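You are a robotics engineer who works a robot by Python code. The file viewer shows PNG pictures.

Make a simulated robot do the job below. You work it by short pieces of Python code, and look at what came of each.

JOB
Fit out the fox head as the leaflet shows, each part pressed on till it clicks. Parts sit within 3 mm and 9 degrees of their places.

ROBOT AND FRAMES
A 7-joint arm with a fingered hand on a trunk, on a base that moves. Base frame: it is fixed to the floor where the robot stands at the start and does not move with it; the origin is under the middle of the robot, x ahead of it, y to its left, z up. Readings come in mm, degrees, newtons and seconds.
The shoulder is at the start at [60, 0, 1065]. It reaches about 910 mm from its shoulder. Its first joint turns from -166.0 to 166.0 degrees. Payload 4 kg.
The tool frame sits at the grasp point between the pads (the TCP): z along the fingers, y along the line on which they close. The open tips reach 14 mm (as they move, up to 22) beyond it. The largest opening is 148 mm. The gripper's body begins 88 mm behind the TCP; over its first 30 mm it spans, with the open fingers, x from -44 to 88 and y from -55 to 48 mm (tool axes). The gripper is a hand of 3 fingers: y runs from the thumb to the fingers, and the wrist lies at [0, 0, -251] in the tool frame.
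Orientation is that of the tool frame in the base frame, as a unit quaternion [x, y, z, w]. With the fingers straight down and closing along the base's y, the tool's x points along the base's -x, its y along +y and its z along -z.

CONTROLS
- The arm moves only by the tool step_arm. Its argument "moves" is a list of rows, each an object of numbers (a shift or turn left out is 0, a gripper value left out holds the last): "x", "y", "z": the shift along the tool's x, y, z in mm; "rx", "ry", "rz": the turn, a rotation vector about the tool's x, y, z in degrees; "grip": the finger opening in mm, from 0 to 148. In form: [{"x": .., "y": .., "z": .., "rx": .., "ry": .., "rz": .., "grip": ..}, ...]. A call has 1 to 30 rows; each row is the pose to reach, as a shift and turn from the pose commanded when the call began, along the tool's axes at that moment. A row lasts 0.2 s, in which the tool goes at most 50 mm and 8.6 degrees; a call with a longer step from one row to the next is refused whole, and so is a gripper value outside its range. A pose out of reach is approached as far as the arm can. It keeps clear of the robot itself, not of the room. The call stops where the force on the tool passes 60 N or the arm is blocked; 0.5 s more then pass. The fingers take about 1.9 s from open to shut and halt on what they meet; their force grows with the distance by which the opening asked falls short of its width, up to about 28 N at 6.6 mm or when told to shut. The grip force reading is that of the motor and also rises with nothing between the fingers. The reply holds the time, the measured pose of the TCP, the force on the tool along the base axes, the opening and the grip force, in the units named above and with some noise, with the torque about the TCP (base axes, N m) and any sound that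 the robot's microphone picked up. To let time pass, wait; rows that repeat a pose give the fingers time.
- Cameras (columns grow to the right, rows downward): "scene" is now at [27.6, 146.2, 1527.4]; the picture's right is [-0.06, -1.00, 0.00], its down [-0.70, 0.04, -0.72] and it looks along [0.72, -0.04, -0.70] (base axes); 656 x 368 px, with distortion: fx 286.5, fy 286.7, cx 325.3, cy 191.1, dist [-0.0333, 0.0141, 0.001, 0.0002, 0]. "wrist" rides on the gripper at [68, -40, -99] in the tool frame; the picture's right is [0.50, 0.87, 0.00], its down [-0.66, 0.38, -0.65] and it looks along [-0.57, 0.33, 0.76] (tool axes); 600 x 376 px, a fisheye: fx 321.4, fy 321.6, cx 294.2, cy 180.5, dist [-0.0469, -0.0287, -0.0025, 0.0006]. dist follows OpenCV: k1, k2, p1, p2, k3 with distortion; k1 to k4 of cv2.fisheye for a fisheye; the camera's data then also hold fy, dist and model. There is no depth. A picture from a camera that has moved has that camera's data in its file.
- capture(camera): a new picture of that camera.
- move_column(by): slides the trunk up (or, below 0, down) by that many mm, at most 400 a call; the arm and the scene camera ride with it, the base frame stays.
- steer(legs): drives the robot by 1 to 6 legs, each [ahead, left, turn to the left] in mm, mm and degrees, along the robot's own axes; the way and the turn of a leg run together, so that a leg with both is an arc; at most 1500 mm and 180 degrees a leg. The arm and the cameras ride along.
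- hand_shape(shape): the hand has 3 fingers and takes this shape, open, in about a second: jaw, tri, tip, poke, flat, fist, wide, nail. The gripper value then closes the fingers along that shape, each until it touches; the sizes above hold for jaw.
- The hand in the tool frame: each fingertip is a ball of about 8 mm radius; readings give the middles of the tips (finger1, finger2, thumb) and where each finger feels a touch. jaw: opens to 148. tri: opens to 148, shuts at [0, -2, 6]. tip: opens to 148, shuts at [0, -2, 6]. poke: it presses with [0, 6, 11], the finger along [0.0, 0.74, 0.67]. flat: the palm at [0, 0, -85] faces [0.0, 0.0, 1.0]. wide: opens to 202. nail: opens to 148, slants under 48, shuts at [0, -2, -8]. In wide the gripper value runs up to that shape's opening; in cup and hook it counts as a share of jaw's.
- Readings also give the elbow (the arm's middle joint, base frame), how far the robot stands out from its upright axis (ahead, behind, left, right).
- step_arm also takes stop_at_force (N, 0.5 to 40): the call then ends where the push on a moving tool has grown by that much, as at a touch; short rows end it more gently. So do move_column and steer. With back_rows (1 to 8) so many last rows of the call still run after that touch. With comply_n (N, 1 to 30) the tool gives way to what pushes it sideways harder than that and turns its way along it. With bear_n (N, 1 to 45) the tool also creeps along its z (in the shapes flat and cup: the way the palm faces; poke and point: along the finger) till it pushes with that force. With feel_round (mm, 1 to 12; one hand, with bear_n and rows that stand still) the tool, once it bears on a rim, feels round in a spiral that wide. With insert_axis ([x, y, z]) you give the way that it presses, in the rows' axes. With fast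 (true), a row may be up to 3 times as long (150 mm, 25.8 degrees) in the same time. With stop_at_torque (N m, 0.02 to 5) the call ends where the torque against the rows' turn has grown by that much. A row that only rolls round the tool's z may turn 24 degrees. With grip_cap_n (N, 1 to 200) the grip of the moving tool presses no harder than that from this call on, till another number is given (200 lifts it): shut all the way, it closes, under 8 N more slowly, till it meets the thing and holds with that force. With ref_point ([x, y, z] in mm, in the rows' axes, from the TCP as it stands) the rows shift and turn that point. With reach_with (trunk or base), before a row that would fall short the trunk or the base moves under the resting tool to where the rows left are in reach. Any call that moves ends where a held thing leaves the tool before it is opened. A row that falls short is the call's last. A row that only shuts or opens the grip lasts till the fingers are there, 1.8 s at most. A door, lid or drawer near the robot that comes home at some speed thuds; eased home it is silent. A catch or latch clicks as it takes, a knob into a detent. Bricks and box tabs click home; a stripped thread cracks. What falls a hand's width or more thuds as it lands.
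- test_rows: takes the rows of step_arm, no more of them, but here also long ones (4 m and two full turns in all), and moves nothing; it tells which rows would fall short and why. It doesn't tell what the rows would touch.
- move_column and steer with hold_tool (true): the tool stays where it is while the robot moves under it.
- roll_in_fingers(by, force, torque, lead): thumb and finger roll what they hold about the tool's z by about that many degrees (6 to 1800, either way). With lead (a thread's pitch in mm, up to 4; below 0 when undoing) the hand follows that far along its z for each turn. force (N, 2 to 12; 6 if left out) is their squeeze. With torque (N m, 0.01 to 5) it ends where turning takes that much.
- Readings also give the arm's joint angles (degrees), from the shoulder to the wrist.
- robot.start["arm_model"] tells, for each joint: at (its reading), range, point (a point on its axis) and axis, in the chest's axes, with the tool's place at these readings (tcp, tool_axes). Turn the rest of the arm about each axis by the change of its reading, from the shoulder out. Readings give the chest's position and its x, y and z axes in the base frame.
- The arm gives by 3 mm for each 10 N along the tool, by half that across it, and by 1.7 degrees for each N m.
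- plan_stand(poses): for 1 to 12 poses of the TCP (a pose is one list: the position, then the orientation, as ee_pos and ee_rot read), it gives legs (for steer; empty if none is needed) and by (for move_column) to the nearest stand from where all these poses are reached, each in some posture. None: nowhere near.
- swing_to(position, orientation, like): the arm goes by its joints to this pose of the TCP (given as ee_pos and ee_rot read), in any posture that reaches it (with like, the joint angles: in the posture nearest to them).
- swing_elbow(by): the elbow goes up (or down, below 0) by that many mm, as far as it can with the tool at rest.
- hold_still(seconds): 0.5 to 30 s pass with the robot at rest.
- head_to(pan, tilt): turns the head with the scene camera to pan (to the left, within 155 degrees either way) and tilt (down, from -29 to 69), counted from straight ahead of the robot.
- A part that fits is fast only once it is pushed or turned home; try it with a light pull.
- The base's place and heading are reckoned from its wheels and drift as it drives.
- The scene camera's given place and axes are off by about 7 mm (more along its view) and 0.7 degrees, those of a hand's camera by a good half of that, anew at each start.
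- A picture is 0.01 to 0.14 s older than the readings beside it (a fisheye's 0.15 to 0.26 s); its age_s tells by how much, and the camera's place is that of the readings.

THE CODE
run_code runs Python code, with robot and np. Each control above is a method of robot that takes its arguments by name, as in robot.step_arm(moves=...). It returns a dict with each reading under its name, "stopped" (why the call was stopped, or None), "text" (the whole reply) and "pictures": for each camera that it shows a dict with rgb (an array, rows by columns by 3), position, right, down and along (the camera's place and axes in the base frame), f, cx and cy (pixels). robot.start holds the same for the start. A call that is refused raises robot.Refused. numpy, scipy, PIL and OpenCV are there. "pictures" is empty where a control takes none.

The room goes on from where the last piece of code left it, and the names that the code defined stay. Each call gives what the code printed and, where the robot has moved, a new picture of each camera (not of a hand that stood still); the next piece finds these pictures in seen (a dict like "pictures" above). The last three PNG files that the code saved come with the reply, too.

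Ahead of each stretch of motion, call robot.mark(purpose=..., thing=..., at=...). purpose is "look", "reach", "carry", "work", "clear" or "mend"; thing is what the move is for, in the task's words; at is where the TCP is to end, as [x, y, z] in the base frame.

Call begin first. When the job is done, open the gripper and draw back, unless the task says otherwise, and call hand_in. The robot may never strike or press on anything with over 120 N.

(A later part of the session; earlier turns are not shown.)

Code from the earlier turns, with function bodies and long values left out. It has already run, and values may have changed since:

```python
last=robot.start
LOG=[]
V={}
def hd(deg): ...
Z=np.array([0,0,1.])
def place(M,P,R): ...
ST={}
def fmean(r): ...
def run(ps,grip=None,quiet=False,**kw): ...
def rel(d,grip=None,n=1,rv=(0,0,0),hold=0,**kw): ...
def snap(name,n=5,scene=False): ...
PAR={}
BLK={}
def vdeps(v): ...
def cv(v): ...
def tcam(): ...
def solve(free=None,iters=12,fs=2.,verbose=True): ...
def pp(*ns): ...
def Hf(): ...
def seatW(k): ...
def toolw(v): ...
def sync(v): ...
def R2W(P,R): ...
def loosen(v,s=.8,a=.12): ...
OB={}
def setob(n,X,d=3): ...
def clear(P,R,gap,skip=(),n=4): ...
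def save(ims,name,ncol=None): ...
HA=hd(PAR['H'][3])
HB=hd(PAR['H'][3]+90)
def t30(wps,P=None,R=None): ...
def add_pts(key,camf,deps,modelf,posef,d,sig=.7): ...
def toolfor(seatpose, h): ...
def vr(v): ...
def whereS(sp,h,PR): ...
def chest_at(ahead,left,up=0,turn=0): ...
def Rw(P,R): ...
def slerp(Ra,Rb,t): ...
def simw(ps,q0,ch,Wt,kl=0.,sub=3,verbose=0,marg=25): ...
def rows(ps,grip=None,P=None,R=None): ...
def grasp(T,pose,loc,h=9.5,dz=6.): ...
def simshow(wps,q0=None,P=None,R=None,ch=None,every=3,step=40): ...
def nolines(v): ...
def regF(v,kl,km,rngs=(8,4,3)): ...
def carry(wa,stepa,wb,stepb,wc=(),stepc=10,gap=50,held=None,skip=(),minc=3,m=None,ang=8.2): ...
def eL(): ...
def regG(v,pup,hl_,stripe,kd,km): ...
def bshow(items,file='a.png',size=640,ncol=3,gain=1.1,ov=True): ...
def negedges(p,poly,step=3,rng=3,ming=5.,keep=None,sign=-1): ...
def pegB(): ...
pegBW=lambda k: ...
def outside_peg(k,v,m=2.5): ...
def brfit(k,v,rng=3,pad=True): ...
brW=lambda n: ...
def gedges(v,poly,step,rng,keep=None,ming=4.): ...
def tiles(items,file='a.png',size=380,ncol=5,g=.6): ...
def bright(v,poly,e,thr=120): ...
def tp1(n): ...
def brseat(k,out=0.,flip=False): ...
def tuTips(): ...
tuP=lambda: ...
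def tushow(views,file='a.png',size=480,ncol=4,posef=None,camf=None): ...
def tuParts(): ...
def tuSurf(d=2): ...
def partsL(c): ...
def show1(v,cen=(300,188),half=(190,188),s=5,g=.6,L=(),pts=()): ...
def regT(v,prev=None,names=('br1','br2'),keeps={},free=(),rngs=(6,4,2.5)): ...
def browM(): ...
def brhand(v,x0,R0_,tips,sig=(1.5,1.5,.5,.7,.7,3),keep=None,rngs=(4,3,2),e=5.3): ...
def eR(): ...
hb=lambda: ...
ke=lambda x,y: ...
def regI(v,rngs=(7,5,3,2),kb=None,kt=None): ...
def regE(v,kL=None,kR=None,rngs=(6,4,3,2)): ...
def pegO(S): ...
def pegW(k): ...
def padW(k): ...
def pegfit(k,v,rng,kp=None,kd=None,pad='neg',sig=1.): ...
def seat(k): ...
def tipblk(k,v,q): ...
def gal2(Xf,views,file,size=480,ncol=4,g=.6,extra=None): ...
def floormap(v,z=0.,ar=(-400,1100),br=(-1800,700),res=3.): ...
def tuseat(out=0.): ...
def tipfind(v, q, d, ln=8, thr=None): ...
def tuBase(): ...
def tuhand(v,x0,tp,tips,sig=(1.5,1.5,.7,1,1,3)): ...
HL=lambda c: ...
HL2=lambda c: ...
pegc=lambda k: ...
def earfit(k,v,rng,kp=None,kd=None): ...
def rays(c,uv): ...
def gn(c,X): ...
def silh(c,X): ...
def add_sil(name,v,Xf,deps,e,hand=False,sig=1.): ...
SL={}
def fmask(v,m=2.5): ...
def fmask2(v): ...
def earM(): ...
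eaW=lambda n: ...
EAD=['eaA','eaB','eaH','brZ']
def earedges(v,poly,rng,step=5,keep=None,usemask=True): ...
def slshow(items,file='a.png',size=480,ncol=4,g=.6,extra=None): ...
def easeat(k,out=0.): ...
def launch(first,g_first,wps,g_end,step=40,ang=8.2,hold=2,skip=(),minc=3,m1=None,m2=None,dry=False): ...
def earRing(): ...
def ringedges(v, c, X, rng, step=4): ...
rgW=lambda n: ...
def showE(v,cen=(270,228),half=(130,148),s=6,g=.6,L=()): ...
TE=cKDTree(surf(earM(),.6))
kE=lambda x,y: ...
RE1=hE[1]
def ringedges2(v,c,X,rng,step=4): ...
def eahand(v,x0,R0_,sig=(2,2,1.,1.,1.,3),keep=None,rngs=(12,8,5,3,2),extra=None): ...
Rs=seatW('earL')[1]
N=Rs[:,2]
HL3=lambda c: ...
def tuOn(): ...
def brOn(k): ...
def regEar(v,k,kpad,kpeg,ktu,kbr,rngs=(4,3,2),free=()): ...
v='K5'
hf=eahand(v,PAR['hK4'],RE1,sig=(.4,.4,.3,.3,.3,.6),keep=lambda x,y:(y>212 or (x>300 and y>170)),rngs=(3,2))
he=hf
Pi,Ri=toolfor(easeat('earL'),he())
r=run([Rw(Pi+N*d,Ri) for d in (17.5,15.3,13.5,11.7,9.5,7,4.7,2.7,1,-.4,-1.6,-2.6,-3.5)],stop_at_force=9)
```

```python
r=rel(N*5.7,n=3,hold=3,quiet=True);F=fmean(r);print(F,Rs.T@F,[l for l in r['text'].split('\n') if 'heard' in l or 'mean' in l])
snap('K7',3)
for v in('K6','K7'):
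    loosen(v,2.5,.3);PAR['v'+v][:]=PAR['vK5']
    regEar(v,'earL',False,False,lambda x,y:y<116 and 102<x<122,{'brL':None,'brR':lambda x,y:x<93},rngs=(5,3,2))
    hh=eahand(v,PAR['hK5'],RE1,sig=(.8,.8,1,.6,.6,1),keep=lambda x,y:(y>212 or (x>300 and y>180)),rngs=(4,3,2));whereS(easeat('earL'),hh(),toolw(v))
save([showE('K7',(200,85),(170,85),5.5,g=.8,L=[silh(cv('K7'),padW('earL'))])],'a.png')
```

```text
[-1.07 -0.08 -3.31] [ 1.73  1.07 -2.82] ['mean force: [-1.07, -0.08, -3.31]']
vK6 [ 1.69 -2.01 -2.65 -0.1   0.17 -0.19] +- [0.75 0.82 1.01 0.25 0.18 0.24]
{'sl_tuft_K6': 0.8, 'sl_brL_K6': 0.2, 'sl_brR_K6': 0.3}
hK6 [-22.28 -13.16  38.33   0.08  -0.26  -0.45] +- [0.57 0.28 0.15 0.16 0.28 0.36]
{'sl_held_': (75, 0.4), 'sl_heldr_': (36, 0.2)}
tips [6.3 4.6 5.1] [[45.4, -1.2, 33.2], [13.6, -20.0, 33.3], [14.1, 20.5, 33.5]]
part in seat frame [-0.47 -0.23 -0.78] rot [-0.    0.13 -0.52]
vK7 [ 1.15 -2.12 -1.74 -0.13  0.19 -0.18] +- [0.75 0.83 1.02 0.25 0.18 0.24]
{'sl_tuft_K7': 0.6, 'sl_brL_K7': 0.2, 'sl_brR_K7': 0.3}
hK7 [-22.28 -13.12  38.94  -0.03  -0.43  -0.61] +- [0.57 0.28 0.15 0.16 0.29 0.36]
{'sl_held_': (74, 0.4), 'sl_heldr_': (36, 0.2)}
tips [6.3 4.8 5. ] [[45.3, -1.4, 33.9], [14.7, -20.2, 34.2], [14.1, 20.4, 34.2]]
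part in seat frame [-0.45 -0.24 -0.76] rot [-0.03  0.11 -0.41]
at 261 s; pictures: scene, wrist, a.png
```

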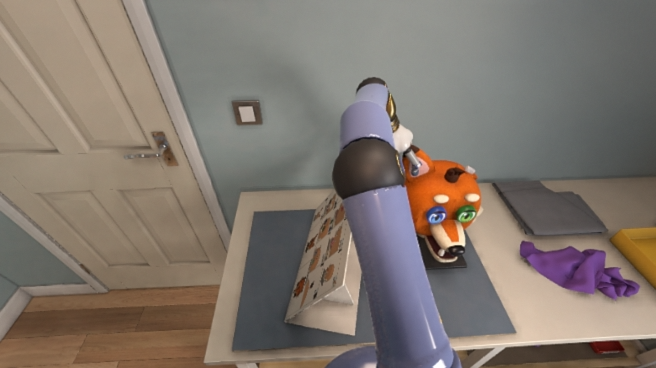

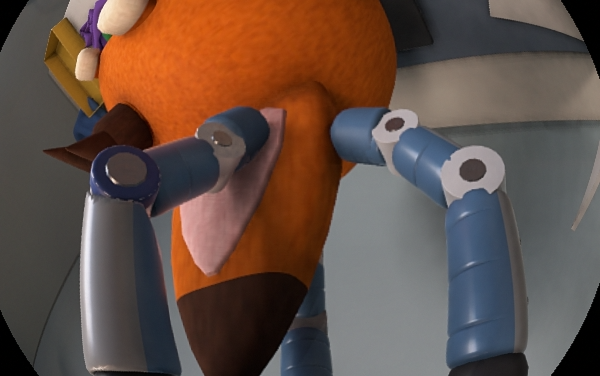

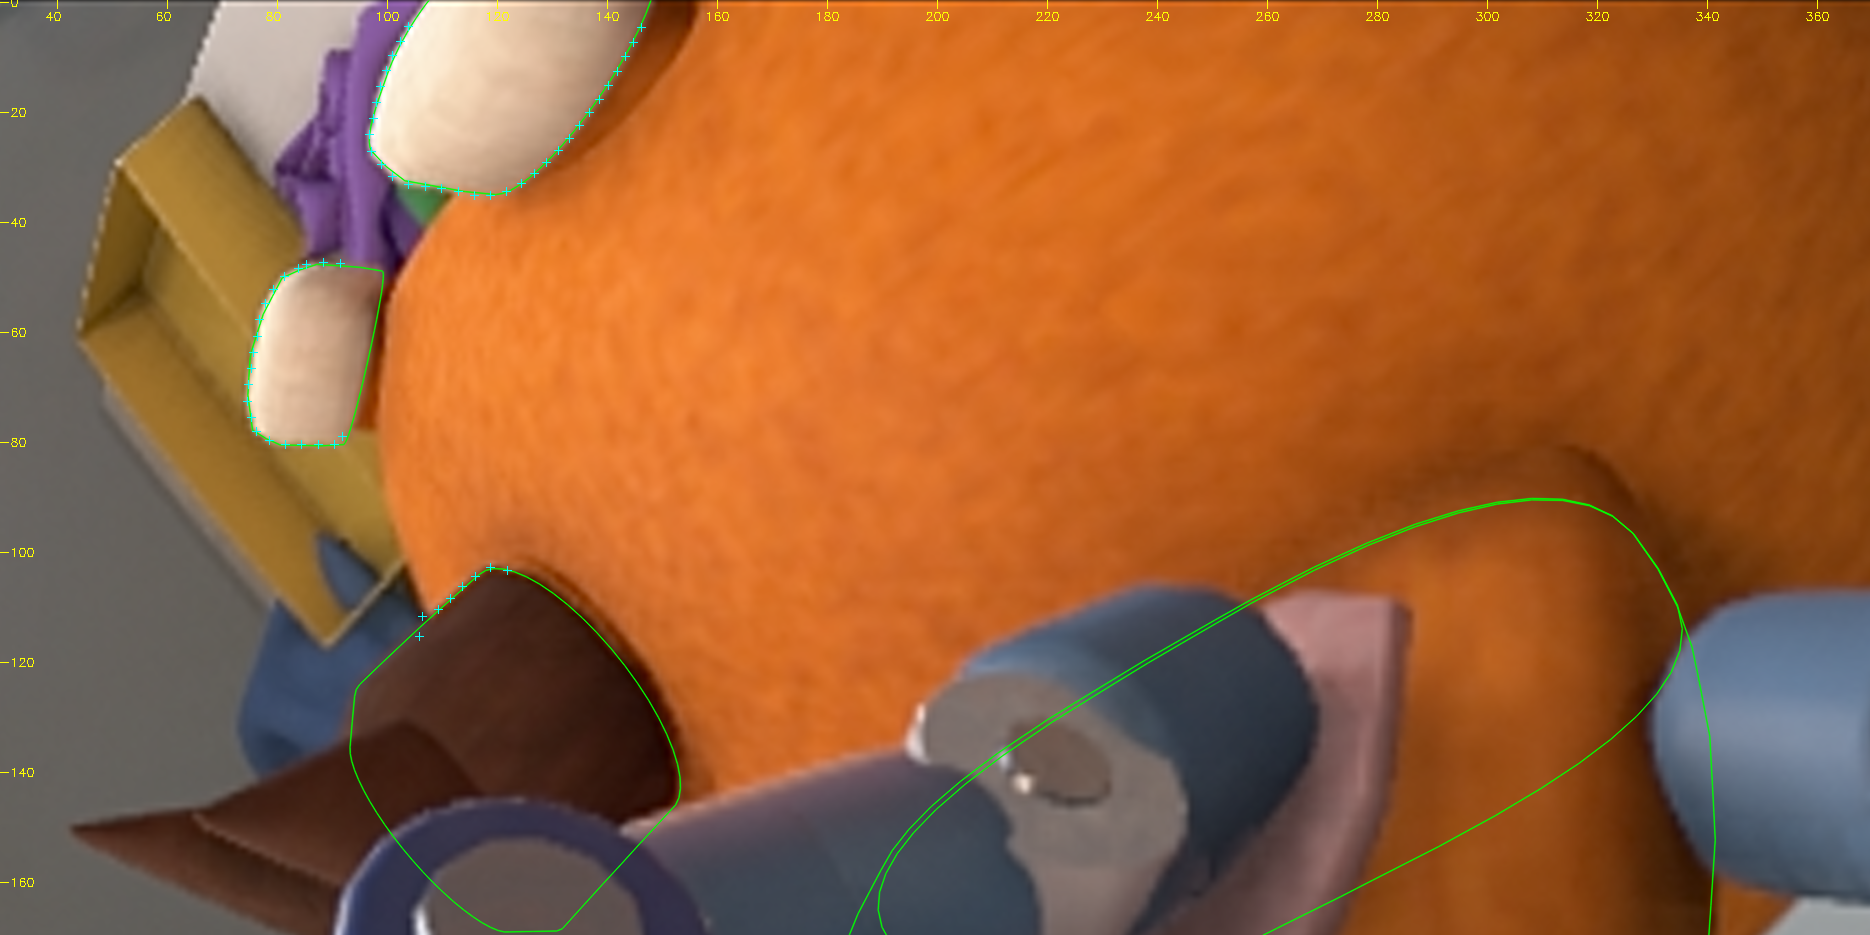

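```python
setob('earOnL',place(earM(),*easeat('earL')),2.5);del OB['peg_earL'];setob('ea2',eaW('ea2'),2.5)
Pn,Rn=R2W(ST['P'],ST['R']);N=seatW('earL')[1][:,2]
Pg,Rg,hE,gapE=grasp(TE,tp1('ea2'),120,32.);Pg=Pg+tp1('ea2')[1][:,0]*2.;hE=(Rg.T@(tp1('ea2')[0]-Pg),hE[1]);print(Pg,hE[0])
print([clear(Pg+Z*d,Rg,60,('mat',),2) for d in(0,50,115)])
first=[(Pn-N*1.5,Rn),(Pn-N*1.5,Rn),(Pn+N*10,Rn),(Pn+N*30,Rn),(Pn+N*58,Rn),(Pn+N*88,Rn)];g1=[44,54,58,60,60,60]
wps=[(Pn+N*104-HA*30,Rn),(np.array([730,40,1170.]),slerp(Rn,Rg,.45)),(np.array([595,12,1060.]),slerp(Rn,Rg,.93)),(Pg+Z*115,Rg)]
q=launch(first,g1,wps,60,step=44,dry=True)
simshow([Rw(*x) for x in first[3:]+wps])
q=simshow([Rw(Pg,Rg),Rw(Pg+Z*200,Rg)],q,*Rw(Pg+Z*115,Rg))
Pi,Ri=toolfor(easeat('earR'),hE);Ns=seatW('earR')[1][:,2]
for sh in(280,320,350):
    ch4=chest_at(0,-sh);P0=Pg+Z*200-HB*sh
    w2=[(np.array([720,-250,1150.]),slerp(Rg,Ri,.6)),(Pi+Ns*60-HA*40,Ri),(Pi+Ns*48,Ri),(Pi,Ri)]
    print(sh,np.round(P0));simshow([Rw(*x) for x in w2],q,*Rw(P0,Rg),ch=ch4,every=2)
print(clear(Pi,Ri,gapE,('peg_earR','pad_earR'),3),clear(Pi,Ri,62,('peg_earR','pad_earR'),3))
```

```text
[572.91   9.76 845.34] [-19.47 -11.24  38.  ]
[[(7.9, 'ea2', 'th0'), (22.3, 'mat', 'f10')], [(12.5, 'ea2', 'th0'), (72.3, 'mat', 'f10')], [(34.1, 'ea2', 'th0'), (84.4, 'leaflet', 'f21')]]
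6 15 clear [(0.8, 'earOnL', 'th0'), (5.1, 'earOnL', 'th0'), (7.5, 'earOnL', 'th0'), (10.2, 'earOnL', 'th0'), (14.0, 'earOnL', 'th0'), (21.6, 'earOnL', 'th0'), (8.6, 'earOnL', 'f20'), (15.6, 'earOnL', 'f20'), (30.3, 'earOnL', 'f20')] [(34.1, 'ea2', 'th0'), (34.1, 'ea2', 'th0')]
end [ -19.   14.  -38.  139.   17.   31. -137.] [ 387.   85. 1471.]
every row is in reach
    2 [ 830.   70. 1187.] [-26.  39. -38.  61.  -6.  83. -34.] [ 486.  169. 1393.] 
    5 [ 762.   54. 1178.] [-30.  21. -37.  88.  -9.  70. -53.] [ 407.  129. 1456.] 
    8 [ 688.   35. 1138.] [-29.   7. -36. 108.  -8.  60. -77.] [ 349.   80. 1482.] 
    11 [ 606.   18. 1068.] [ -25.    1.  -39.  127.   -3.   50. -107.] [ 319.   53. 1488.] 
    14 [570.  13. 960.] [ -19.   14.  -38.  139.   17.   31. -137.] [ 387.   85. 1471.] 
    1 [570.  13. 882.] [  -6.   28.  -25.  140.   40.   18. -159.] [ 466.   88. 1432.] 
    4 [570.  13. 927.] [ -13.   20.  -33.  140.   26.   25. -145.] [ 421.   90. 1457.] 
    7 [ 570.   13. 1045.] [ -23.   -1.  -40.  134.   -1.   47. -119.] [ 310.   45. 1489.] 
280 [ 617. -267. 1045.]
    0 [ 631. -261. 1062.] [ -23.    2.  -41.  127.    4.   54. -118.] [ 369. -222. 1487.] 
    2 [ 663. -256. 1095.] [ -20.    9.  -43.  115.   13.   66. -112.] [ 402. -207. 1480.] 
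    4 [ 695. -250. 1128.] [ -17.   15.  -44.  103.   21.   78. -104.] [ 437. -196. 1469.] 
    6 [ 740. -237. 1153.] [-13.  24. -45.  90.  31.  89. -93.] [ 481. -188. 1449.] 
    8 [ 804. -210. 1167.] [ -7.  35. -44.  74.  43.  97. -77.] [ 534. -187. 1413.] 
    10 [ 868. -184. 1169.] [ -1.  45. -41.  55.  54. 103. -59.] [ 582. -200. 1369.] 
    12 [ 891. -153. 1124.] [ -3.  50. -38.  55.  55.  98. -58.] [ 597. -189. 1347.] 
320 [ 624. -306. 1045.]
    0 [ 636. -294. 1062.] [ -23.    2.  -40.  128.    4.   53. -116.] [ 374. -262. 1487.] 
    2 [ 666. -276. 1095.] [ -22.    7.  -41.  116.   12.   65. -108.] [ 402. -247. 1482.] 
    4 [ 697. -259. 1128.] [-20.  13. -42. 105.  20.  76. -98.] [ 430. -234. 1473.] 
    6 [ 740. -237. 1153.] [-17.  21. -43.  93.  30.  86. -87.] [ 470. -222. 1457.] 
    8 [ 804. -210. 1167.] [-12.  32. -42.  78.  42.  94. -73.] [ 525. -214. 1423.] 
    10 [ 868. -184. 1169.] [ -6.  43. -40.  60.  52.  99. -56.] [ 575. -220. 1380.] 
    12 [ 891. -153. 1124.] [ -7.  48. -37.  58.  54.  94. -55.] [ 592. -208. 1357.] 
350 [ 628. -336. 1045.]
    0 [ 640. -319. 1062.] [ -23.    1.  -39.  128.    4.   53. -115.] [ 377. -292. 1487.] 
    2 [ 669. -292. 1095.] [ -23.    7.  -40.  117.   12.   65. -105.] [ 402. -277. 1483.] 
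    4 [ 698. -265. 1128.] [-22.  11. -40. 107.  20.  75. -94.] [ 427. -263. 1476.] 
    6 [ 740. -238. 1153.] [-20.  19. -41.  95.  29.  84. -83.] [ 464. -248. 1461.] 
    8 [ 804. -210. 1167.] [-15.  30. -40.  80.  41.  92. -69.] [ 519. -236. 1429.] 
    10 [ 868. -184. 1169.] [-10.  41. -38.  62.  51.  97. -54.] [ 571. -237. 1387.] 
    12 [ 891. -153. 1124.] [-10.  46. -36.  60.  53.  92. -53.] [ 590. -225. 1362.] 
[(23.5, 'skull', 'th0'), (37.2, 'tuftOn', 'f10'), (67.4, 'browR', 'th0')] [(23.5, 'skull', 'th0'), (33.9, 'tuftOn', 'f10'), (59.4, 'browR', 'th0')]
at 261 s; pictures: scene, wrist
```

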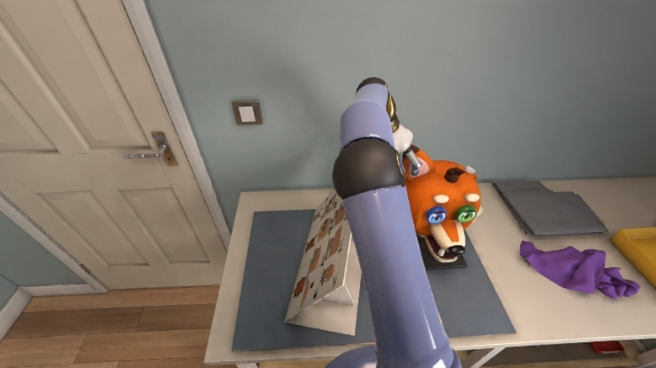

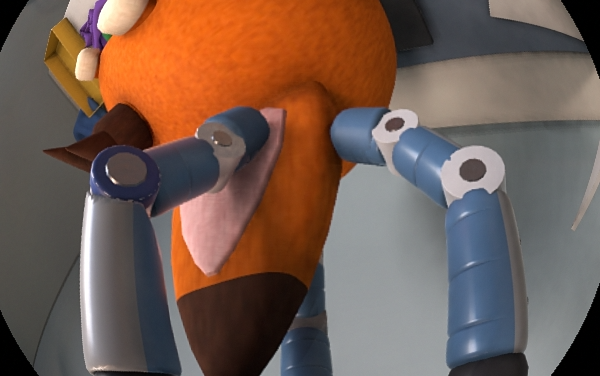

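```python
import inspect
print(tp1('ea2')); print(Rg)
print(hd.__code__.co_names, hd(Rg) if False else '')
for loc in (0,60,120,180,240,300):
    try:
        P_,R_,h_=grasp(TE,tp1('ea2'),loc,32.)[:3]
        print(loc,P_,R_[:,1],h_[0] if isinstance(h_,tuple) else h_)
    except Exception as e:
        r=grasp(TE,tp1('ea2'),loc,32.); print(loc,e,r); break
simshow(first[-1:]+wps+[(Pg,Rg)])
t30(first[-1:]+wps+[(Pg,Rg)])
```

```text
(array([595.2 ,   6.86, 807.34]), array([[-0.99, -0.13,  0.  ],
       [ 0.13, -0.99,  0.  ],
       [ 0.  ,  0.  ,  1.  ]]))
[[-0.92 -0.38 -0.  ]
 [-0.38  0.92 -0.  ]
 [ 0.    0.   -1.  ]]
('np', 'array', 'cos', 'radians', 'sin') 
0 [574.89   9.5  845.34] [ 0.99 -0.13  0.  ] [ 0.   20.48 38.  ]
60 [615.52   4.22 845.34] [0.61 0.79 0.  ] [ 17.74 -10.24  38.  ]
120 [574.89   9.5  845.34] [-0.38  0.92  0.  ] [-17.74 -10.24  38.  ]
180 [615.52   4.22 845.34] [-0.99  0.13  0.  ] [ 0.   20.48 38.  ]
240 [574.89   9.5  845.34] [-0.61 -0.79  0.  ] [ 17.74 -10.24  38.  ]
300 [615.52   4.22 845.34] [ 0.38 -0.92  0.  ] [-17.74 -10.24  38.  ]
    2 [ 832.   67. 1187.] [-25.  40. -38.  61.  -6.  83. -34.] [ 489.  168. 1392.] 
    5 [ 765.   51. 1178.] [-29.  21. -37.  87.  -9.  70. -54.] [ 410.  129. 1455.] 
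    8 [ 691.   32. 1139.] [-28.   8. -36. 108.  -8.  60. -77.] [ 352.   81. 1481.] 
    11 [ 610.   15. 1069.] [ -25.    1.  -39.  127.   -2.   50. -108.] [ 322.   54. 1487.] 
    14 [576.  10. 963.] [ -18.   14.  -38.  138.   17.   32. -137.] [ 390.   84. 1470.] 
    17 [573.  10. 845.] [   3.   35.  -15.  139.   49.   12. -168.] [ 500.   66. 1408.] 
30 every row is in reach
at 261 s; pictures: scene, wrist
```

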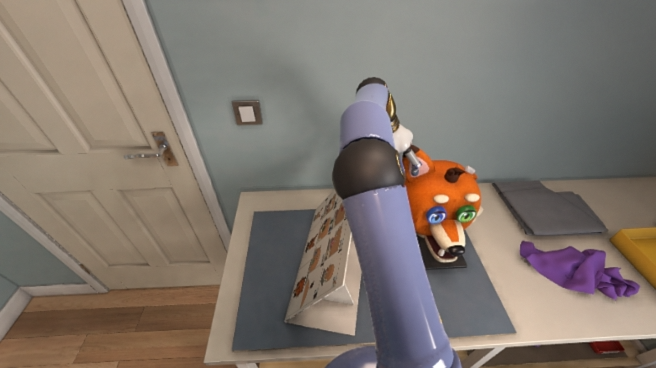

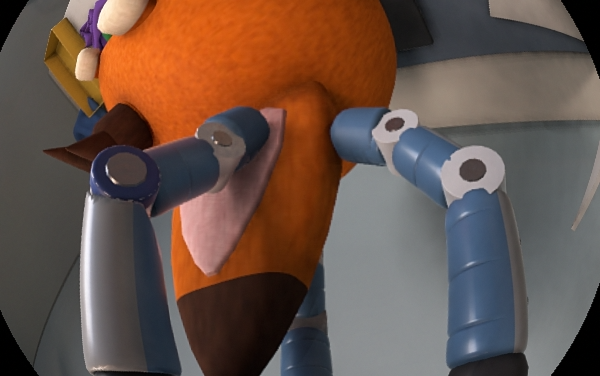

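```python
w0=wps[0]; wps2=[(w0[0]+Z*8,w0[1])]+[(wps[1][0]+Z*6,wps[1][1])]+wps[2:]
launch(first,g1,wps2,60,step=44,minc=.5,dry=True)
r=launch(first,g1,wps2,60,step=44,minc=.5,m1=dict(purpose='clear',thing='left ear',at=[float(x) for x in first[-1][0]]),m2=dict(purpose='reach',thing='right ear',at=[float(x) for x in wps2[-1][0]]))
print(last['text'])
```

```text
6 15 clear [(0.8, 'earOnL', 'th0'), (5.1, 'earOnL', 'th0'), (7.5, 'earOnL', 'th0'), (10.2, 'earOnL', 'th0'), (14.0, 'earOnL', 'th0'), (21.6, 'earOnL', 'th0'), (13.2, 'earOnL', 'f20'), (19.1, 'earOnL', 'f20'), (30.6, 'earOnL', 'f20')] [(34.1, 'ea2', 'th0'), (34.1, 'ea2', 'th0')]
end [ -19.   14.  -38.  139.   17.   31. -137.] [ 388.   85. 1471.]
every row is in reach
6 15 clear [(0.8, 'earOnL', 'th0'), (5.1, 'earOnL', 'th0'), (7.5, 'earOnL', 'th0'), (10.2, 'earOnL', 'th0'), (14.0, 'earOnL', 'th0'), (21.6, 'earOnL', 'th0'), (13.2, 'earOnL', 'f20'), (19.1, 'earOnL', 'f20'), (30.6, 'earOnL', 'f20')] [(34.1, 'ea2', 'th0'), (34.1, 'ea2', 'th0')]
end [ -19.   14.  -38.  139.   17.   31. -137.] [ 388.   85. 1471.]
every row is in reach
[]
{'stopped': None, 'ee_pos': [569.7, 12.4, 961.3], 'ee_rot': [-0.197, 0.98, 0.0, -0.001], 'ft_force': [-1.6, 0.1, -0.8], 'ft_torque': [0.0, 0.0, 0.0], 'finger_gap': 60.1, 'gripper_force': 0.2, 'joint angles': [-15.4, 13.7, -34.3, 138.9, 14.8, 30.6, -134.7], 'elbow': [387.9, 78.0, 1471.0]}
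['mean force: [0.4, -0.02, -0.74]', "joints allow a turn about the tool's z of: [360.0, -50.0]"]
err [-0.52  0.98  1.07] [-0.16 -0.11  0.07] tips [[33.0, 19.3, 6.0], [-33.5, 18.6, 6.1], [0.1, -38.3, 6.0]]
elbow [ 386.89   78.48 1471.78] [(151, 'leaflet', 'fore'), (191, 'browL', 'fore')]
time_s: 267.2
ee_pos: [569.7, 12.4, 961.3]
ee_rot: [-0.197, 0.98, 0.0, -0.001]
ft_force: [-1.6, 0.1, -0.8]
mean force: [0.4, -0.02, -0.74]
ft_torque: [0.0, 0.0, 0.0]
finger_gap: 60.1
gripper_force: 0.2
shape: jaw
fingertips: [[33.0, 19.3, 6.0], [-33.5, 18.6, 6.1], [0.1, -38.3, 6.0]]
joint angles: [-15.4, 13.7, -34.3, 138.9, 14.8, 30.6, -134.7]
elbow: [387.9, 78.0, 1471.0]
joints allow a turn about the tool's z of: [360.0, -50.0]
trunk travel left (down, up): [-588.0, 2.0]
robot x, y, heading: [218.4, 45.1, 8.9]
stands out: [402.0, 348.0, 328.0, 326.0]
chest position: [219.8, 43.2, 1151.7]
chest axes: [[0.9879, 0.1548, 0.0], [-0.1548, 0.9879, 0.0], [-0.0001, 0.0, 1.0]]
head pan, tilt: [-3.2, 44.2]
at 267 s; pictures: scene, wrist
```

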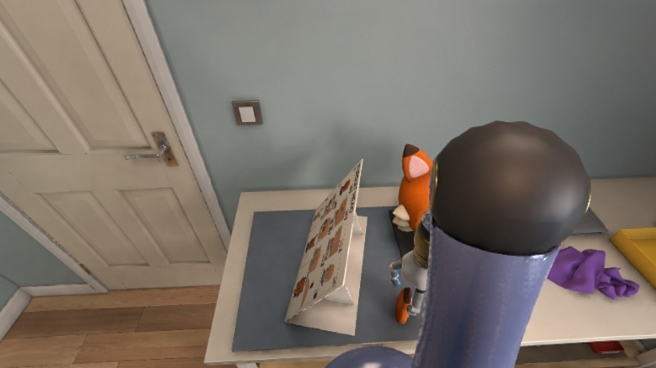

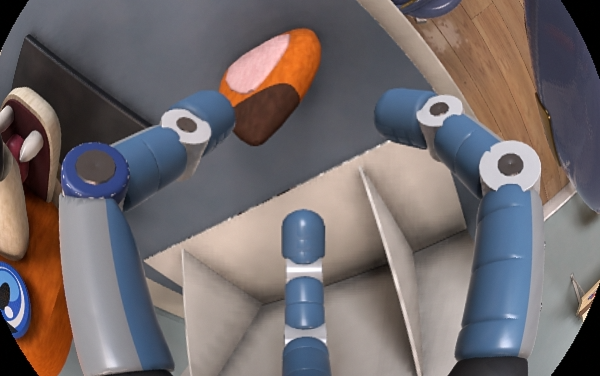

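```python
print(list(V.keys())[-14:]); print([k for k in BLK if 'K1' in k or 'K2' in k or 'ea2' in k]); print(EAD)
print(SL.keys() if hasattr(SL,'keys') else SL)
v='M1'
assert v not in V
snap(v); loosen(v)
c=cv(v)
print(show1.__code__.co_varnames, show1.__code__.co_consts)
im=show1(v,cen=(275,95),half=(100,80),s=7,L=[silh(cv(v),eaW('ea2'))])
print(type(im))
save([im],'a.png')
```

```text
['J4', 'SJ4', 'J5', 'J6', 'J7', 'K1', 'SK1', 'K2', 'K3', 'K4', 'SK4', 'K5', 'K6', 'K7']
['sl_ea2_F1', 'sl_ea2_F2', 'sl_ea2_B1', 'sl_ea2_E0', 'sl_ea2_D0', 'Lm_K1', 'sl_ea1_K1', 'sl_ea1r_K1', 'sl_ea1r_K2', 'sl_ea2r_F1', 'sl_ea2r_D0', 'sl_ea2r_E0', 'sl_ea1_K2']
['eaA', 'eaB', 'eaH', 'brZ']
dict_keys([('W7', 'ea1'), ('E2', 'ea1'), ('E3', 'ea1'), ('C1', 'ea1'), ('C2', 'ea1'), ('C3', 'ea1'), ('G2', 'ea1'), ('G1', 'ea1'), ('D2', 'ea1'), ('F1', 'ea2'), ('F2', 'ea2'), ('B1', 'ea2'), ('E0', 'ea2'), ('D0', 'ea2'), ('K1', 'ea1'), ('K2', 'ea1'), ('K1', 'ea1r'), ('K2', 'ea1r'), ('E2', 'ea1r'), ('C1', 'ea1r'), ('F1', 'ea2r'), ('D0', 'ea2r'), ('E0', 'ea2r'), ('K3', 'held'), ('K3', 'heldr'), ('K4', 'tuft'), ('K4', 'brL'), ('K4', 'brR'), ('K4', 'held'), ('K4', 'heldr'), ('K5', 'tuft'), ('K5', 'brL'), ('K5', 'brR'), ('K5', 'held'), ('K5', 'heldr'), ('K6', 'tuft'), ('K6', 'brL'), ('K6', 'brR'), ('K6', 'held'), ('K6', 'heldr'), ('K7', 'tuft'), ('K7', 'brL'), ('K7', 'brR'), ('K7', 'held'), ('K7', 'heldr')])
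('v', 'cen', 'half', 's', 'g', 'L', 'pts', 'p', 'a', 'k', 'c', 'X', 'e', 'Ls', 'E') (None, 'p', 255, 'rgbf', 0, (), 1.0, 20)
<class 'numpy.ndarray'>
at 267 s; pictures: a.png
```

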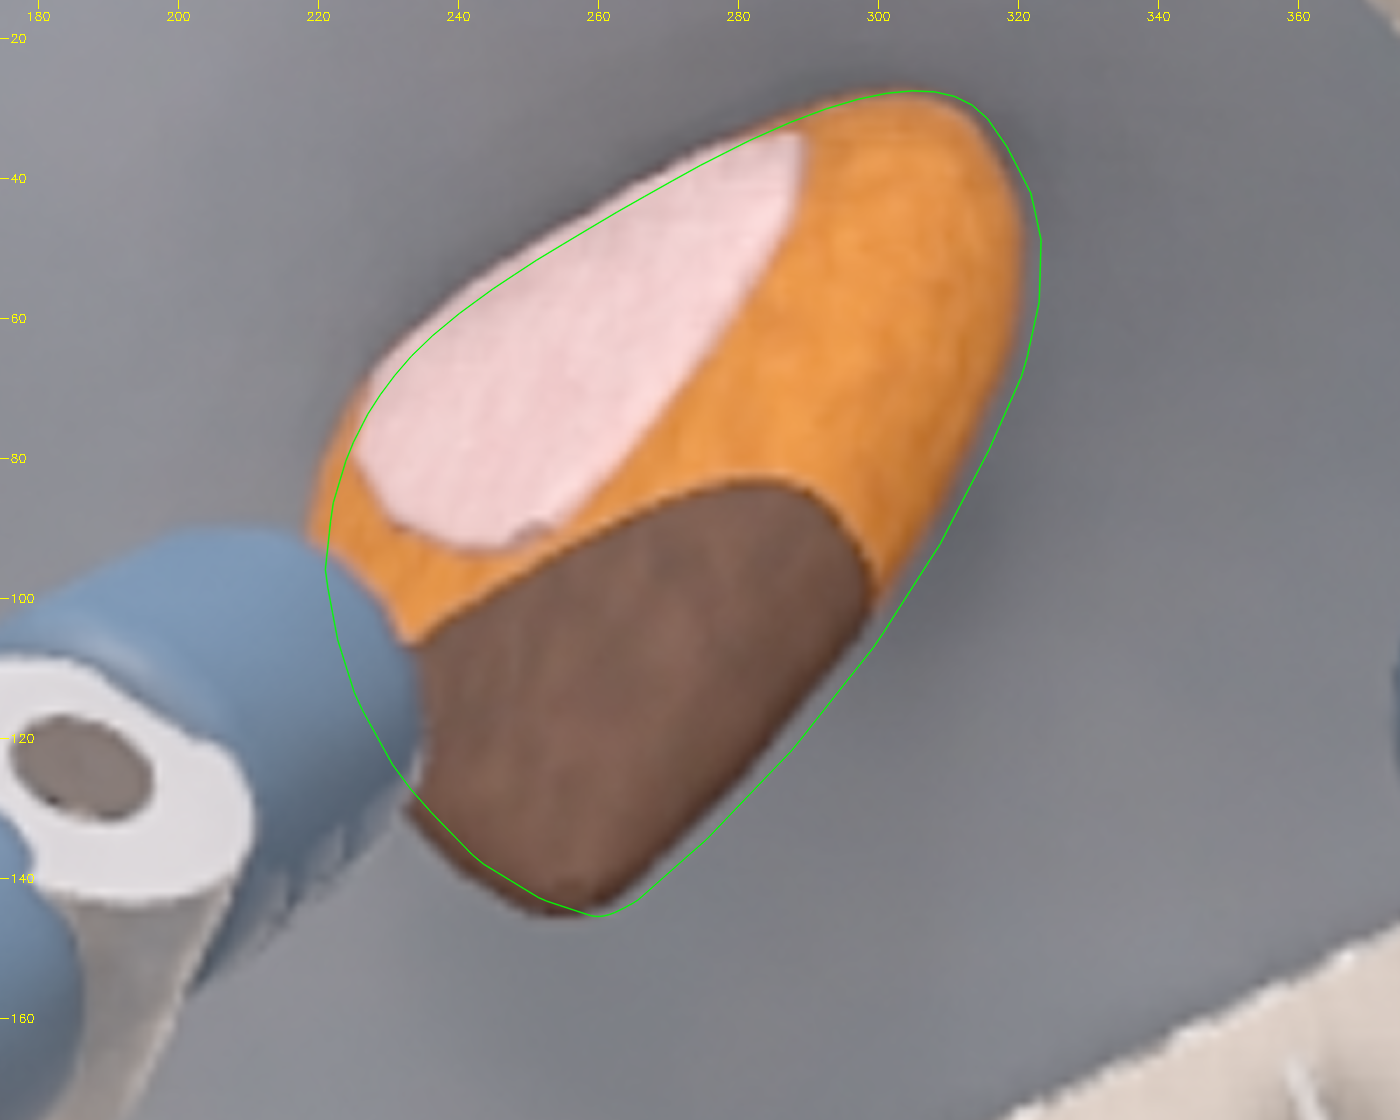

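```python
print(vdeps(v))
for rng in (5,3,2):
    e=earedges(v,silh(cv(v),eaW('ea2')),rng,4)
    add_sil('ea2',v,lambda:eaW('ea2'),['ea2']+EAD,e)
    try:
        er=ringedges(v,cv(v),rgW('ea2'),rng)
        add_sil('ea2r',v,lambda:rgW('ea2'),['ea2']+EAD,er)
    except Exception as ex: print('ring',ex)
    solve(free=[d for d in vdeps(v) if v in d]+['ea2'],verbose=False)
    pp('ea2',*[d for d in vdeps(v) if v in d]); vr(v)
print(toolw(v)[0], ST['P'] if 'P' in ST else ST)
im=show1(v,cen=(275,95),half=(100,80),s=7,L=[silh(cv(v),eaW('ea2')),silh(cv(v),rgW('ea2'))],pts=list(e)+list(er))
save([im],'a.png')
```

```text
['vM1', 'w', 'd3']
ea2 [595.22   6.86 172.59] +- [0.08 0.06 0.18]
vM1 [ 1.59 -0.51  0.18 -0.06  0.13  0.05] +- [0.33 0.3  0.54 0.09 0.1  0.11]
{'sl_ea2_M1': 0.6, 'sl_ea2r_M1': 0.2}
ea2 [595.22   6.86 172.59] +- [0.08 0.06 0.17]
vM1 [ 1.59 -0.48  0.16 -0.05  0.13  0.05] +- [0.34 0.3  0.53 0.09 0.1  0.11]
{'sl_ea2_M1': 0.7, 'sl_ea2r_M1': 0.2}
ea2 [595.22   6.86 172.58] +- [0.08 0.06 0.17]
vM1 [ 1.54 -0.54  0.28 -0.07  0.15  0.06] +- [0.33 0.3  0.53 0.09 0.1  0.11]
{'sl_ea2_M1': 0.5, 'sl_ea2r_M1': 0.2}
[570.86  11.73 960.9 ] [569.46  13.93 961.37]
at 267 s; pictures: a.png
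```

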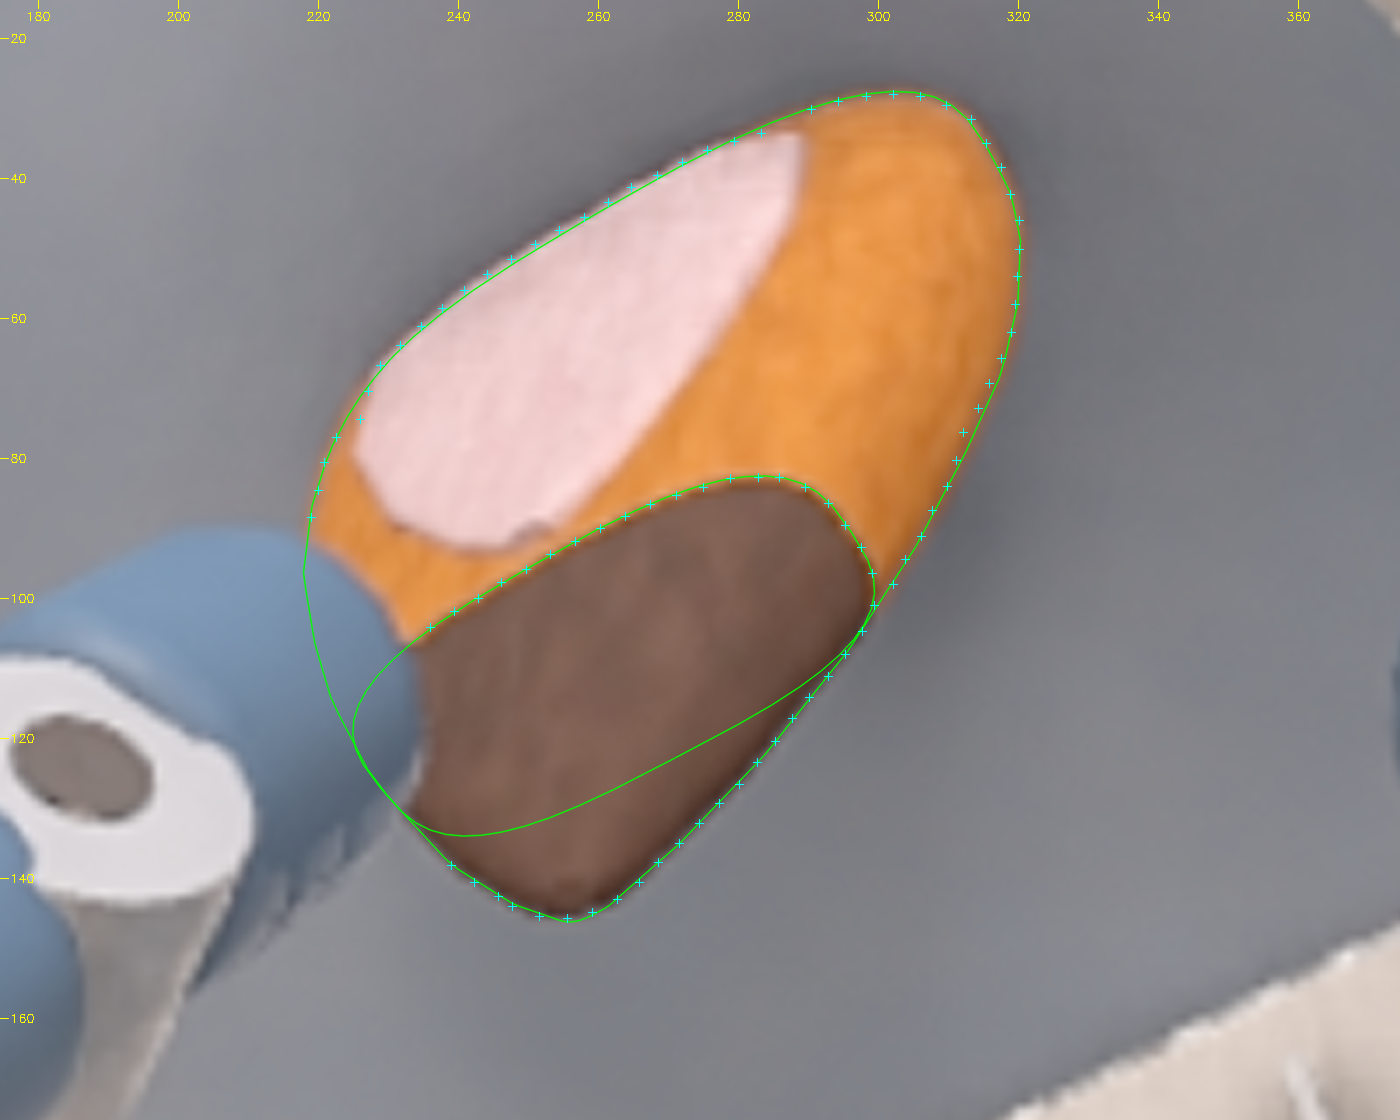

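```python
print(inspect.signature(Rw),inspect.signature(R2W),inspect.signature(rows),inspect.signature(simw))
sync(v)
print(R2W(ST['P'],ST['R'])[0], toolw(v)[0], Pg)
ds=(92,66,42,24,12,5,2,2,2)
ps=[Rw(Pg+Z*d,Rg) for d in ds]
for d in (92,66,42,24,12,2):
    print(d,clear(Pg+Z*d,Rg,59,n=3))
print(robot.test_rows(moves=rows(ps,[60]*len(ps)))['text'])
simshow(ps,every=1,step=12)
for x in LOG[-12:]:
    try: print(x[0], {k:(vv if k!='moves' else (len(vv),[m.get('grip') for m in vv])) for k,vv in x[1].items()})
    except Exception as ex: print(type(x),ex)
```

```text
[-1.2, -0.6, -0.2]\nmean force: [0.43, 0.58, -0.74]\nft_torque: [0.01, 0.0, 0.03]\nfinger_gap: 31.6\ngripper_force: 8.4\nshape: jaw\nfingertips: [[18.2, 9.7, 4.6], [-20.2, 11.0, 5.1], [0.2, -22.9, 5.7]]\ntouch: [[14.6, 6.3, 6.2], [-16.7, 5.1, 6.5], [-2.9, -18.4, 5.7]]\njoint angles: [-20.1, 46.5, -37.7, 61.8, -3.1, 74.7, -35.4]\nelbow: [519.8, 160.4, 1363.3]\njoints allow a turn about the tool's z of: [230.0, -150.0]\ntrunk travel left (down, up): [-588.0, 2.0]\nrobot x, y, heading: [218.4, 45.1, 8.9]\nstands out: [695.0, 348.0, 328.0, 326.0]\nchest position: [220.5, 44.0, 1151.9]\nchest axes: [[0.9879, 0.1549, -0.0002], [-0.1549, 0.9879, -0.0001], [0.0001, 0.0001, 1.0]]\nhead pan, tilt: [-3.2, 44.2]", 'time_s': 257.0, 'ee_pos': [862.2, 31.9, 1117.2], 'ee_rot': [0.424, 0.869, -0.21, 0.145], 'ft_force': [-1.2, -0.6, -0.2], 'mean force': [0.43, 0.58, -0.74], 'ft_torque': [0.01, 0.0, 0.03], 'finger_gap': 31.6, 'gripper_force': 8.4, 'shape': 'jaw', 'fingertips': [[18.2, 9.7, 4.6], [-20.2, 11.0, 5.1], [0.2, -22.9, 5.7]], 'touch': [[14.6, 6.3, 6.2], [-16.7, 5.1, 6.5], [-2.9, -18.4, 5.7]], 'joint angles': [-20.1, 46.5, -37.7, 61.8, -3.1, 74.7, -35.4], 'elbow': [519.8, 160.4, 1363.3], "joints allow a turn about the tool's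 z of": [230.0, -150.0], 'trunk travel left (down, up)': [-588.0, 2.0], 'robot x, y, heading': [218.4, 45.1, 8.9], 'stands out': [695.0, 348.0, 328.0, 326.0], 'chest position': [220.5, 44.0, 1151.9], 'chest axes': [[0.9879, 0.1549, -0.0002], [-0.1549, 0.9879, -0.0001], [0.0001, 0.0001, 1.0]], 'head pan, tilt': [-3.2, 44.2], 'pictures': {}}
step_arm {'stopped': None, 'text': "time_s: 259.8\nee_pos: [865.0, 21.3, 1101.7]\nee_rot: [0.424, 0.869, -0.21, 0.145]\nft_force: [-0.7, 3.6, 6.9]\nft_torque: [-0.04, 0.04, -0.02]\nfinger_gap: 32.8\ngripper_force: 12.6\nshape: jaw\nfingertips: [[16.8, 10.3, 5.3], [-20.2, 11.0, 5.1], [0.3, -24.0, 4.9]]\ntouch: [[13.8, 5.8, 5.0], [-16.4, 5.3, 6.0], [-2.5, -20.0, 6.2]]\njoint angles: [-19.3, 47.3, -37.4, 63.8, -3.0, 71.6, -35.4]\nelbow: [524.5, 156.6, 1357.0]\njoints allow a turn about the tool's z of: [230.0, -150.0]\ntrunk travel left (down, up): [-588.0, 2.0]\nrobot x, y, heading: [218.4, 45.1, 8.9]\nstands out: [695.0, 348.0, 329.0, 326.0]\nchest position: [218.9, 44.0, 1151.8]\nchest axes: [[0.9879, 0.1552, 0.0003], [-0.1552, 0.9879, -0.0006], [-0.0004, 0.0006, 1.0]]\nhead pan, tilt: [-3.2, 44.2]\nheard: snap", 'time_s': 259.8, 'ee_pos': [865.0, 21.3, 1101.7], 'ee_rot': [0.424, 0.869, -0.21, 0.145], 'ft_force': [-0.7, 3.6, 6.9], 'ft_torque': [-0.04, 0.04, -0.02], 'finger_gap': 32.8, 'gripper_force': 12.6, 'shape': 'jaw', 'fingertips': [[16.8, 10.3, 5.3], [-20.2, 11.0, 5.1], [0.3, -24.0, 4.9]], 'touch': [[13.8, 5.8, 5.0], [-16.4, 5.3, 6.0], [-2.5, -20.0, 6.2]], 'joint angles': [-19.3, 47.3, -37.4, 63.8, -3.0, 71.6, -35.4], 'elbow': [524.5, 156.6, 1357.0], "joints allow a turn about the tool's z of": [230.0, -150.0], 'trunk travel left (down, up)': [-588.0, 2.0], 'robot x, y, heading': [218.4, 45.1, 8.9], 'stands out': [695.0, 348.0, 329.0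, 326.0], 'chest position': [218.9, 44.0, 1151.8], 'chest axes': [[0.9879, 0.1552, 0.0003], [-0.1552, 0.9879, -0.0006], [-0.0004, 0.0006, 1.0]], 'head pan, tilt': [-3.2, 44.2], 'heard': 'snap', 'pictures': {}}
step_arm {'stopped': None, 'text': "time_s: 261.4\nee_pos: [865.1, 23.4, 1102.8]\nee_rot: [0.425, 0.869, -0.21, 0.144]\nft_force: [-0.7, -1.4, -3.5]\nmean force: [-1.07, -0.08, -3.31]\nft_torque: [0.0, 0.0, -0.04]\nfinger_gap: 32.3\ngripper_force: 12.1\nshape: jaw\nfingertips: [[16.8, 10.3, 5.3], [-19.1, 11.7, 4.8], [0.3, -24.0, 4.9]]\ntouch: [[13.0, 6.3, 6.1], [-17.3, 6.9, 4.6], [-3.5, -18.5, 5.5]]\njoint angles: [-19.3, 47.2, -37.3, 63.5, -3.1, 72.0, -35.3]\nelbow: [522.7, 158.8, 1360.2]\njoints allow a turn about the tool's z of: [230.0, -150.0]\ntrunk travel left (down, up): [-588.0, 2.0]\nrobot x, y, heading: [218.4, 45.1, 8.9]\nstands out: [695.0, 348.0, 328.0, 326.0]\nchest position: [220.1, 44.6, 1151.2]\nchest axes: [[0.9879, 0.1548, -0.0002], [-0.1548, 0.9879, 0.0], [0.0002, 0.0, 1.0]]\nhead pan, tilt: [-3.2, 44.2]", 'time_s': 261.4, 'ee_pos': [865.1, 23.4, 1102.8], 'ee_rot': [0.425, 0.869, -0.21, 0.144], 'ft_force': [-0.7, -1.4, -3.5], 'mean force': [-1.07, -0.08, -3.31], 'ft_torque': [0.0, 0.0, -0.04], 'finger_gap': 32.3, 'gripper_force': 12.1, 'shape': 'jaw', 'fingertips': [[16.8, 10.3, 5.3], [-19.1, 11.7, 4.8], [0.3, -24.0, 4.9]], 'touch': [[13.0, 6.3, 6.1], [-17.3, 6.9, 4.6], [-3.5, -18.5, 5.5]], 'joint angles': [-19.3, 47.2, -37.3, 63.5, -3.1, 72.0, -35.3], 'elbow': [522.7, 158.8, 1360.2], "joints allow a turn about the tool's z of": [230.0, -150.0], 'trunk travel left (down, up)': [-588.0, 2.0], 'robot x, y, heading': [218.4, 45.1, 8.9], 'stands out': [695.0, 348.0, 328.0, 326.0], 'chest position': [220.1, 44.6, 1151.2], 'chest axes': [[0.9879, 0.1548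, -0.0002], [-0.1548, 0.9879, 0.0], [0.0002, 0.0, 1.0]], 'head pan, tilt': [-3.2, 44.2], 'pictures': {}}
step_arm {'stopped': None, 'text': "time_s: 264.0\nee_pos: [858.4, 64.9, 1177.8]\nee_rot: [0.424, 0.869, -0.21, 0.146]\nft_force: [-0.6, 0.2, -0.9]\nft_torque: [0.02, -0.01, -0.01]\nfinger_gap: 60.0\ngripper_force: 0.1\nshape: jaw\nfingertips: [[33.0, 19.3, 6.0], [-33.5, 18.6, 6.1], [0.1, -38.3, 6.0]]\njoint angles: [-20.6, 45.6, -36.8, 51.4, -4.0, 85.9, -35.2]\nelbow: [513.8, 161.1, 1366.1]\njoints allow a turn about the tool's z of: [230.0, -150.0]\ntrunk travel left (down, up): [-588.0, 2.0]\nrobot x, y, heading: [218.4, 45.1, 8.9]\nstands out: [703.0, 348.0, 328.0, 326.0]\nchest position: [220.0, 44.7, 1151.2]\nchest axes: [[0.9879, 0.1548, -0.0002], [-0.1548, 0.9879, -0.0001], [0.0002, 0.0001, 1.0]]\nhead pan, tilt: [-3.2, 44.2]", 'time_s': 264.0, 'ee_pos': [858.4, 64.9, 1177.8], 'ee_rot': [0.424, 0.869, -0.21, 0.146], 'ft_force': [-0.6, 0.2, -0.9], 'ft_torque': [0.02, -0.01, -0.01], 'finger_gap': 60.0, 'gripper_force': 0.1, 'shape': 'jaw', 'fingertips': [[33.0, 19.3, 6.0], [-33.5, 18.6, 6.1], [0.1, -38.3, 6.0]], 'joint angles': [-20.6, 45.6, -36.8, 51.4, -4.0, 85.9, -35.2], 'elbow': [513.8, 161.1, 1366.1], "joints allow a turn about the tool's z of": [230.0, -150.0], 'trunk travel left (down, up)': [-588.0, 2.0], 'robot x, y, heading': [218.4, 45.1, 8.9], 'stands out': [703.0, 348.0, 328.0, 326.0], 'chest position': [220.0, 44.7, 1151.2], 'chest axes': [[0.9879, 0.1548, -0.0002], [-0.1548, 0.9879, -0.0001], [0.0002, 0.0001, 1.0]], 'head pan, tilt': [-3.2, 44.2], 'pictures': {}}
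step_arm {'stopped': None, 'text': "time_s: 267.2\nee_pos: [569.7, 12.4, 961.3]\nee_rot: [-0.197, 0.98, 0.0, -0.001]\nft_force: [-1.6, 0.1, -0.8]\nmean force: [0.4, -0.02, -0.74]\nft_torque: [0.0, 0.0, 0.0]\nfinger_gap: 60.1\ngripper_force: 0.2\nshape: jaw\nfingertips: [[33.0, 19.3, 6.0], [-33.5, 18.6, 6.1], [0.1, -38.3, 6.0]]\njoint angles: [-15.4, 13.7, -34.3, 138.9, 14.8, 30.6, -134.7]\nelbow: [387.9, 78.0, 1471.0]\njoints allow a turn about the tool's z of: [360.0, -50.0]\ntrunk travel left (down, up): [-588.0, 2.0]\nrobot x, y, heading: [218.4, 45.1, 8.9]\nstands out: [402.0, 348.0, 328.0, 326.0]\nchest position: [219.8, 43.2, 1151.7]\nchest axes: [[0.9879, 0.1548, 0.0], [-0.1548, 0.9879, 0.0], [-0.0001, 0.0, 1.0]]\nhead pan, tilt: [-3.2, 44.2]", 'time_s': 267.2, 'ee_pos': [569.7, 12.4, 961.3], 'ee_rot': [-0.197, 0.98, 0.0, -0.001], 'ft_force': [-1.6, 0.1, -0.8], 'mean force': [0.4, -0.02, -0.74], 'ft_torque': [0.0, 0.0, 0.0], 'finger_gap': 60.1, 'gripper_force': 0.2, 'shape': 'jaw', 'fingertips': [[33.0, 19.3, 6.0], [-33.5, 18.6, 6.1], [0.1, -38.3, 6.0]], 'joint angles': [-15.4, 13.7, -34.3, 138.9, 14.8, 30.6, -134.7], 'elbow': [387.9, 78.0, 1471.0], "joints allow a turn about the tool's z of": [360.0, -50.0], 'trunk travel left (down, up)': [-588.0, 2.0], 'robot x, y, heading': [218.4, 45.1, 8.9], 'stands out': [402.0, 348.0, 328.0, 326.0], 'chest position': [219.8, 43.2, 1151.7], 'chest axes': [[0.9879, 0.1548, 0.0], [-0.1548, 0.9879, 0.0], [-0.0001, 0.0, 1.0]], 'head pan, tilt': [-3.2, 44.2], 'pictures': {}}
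at 267 s; pictures: scene, wrist
```

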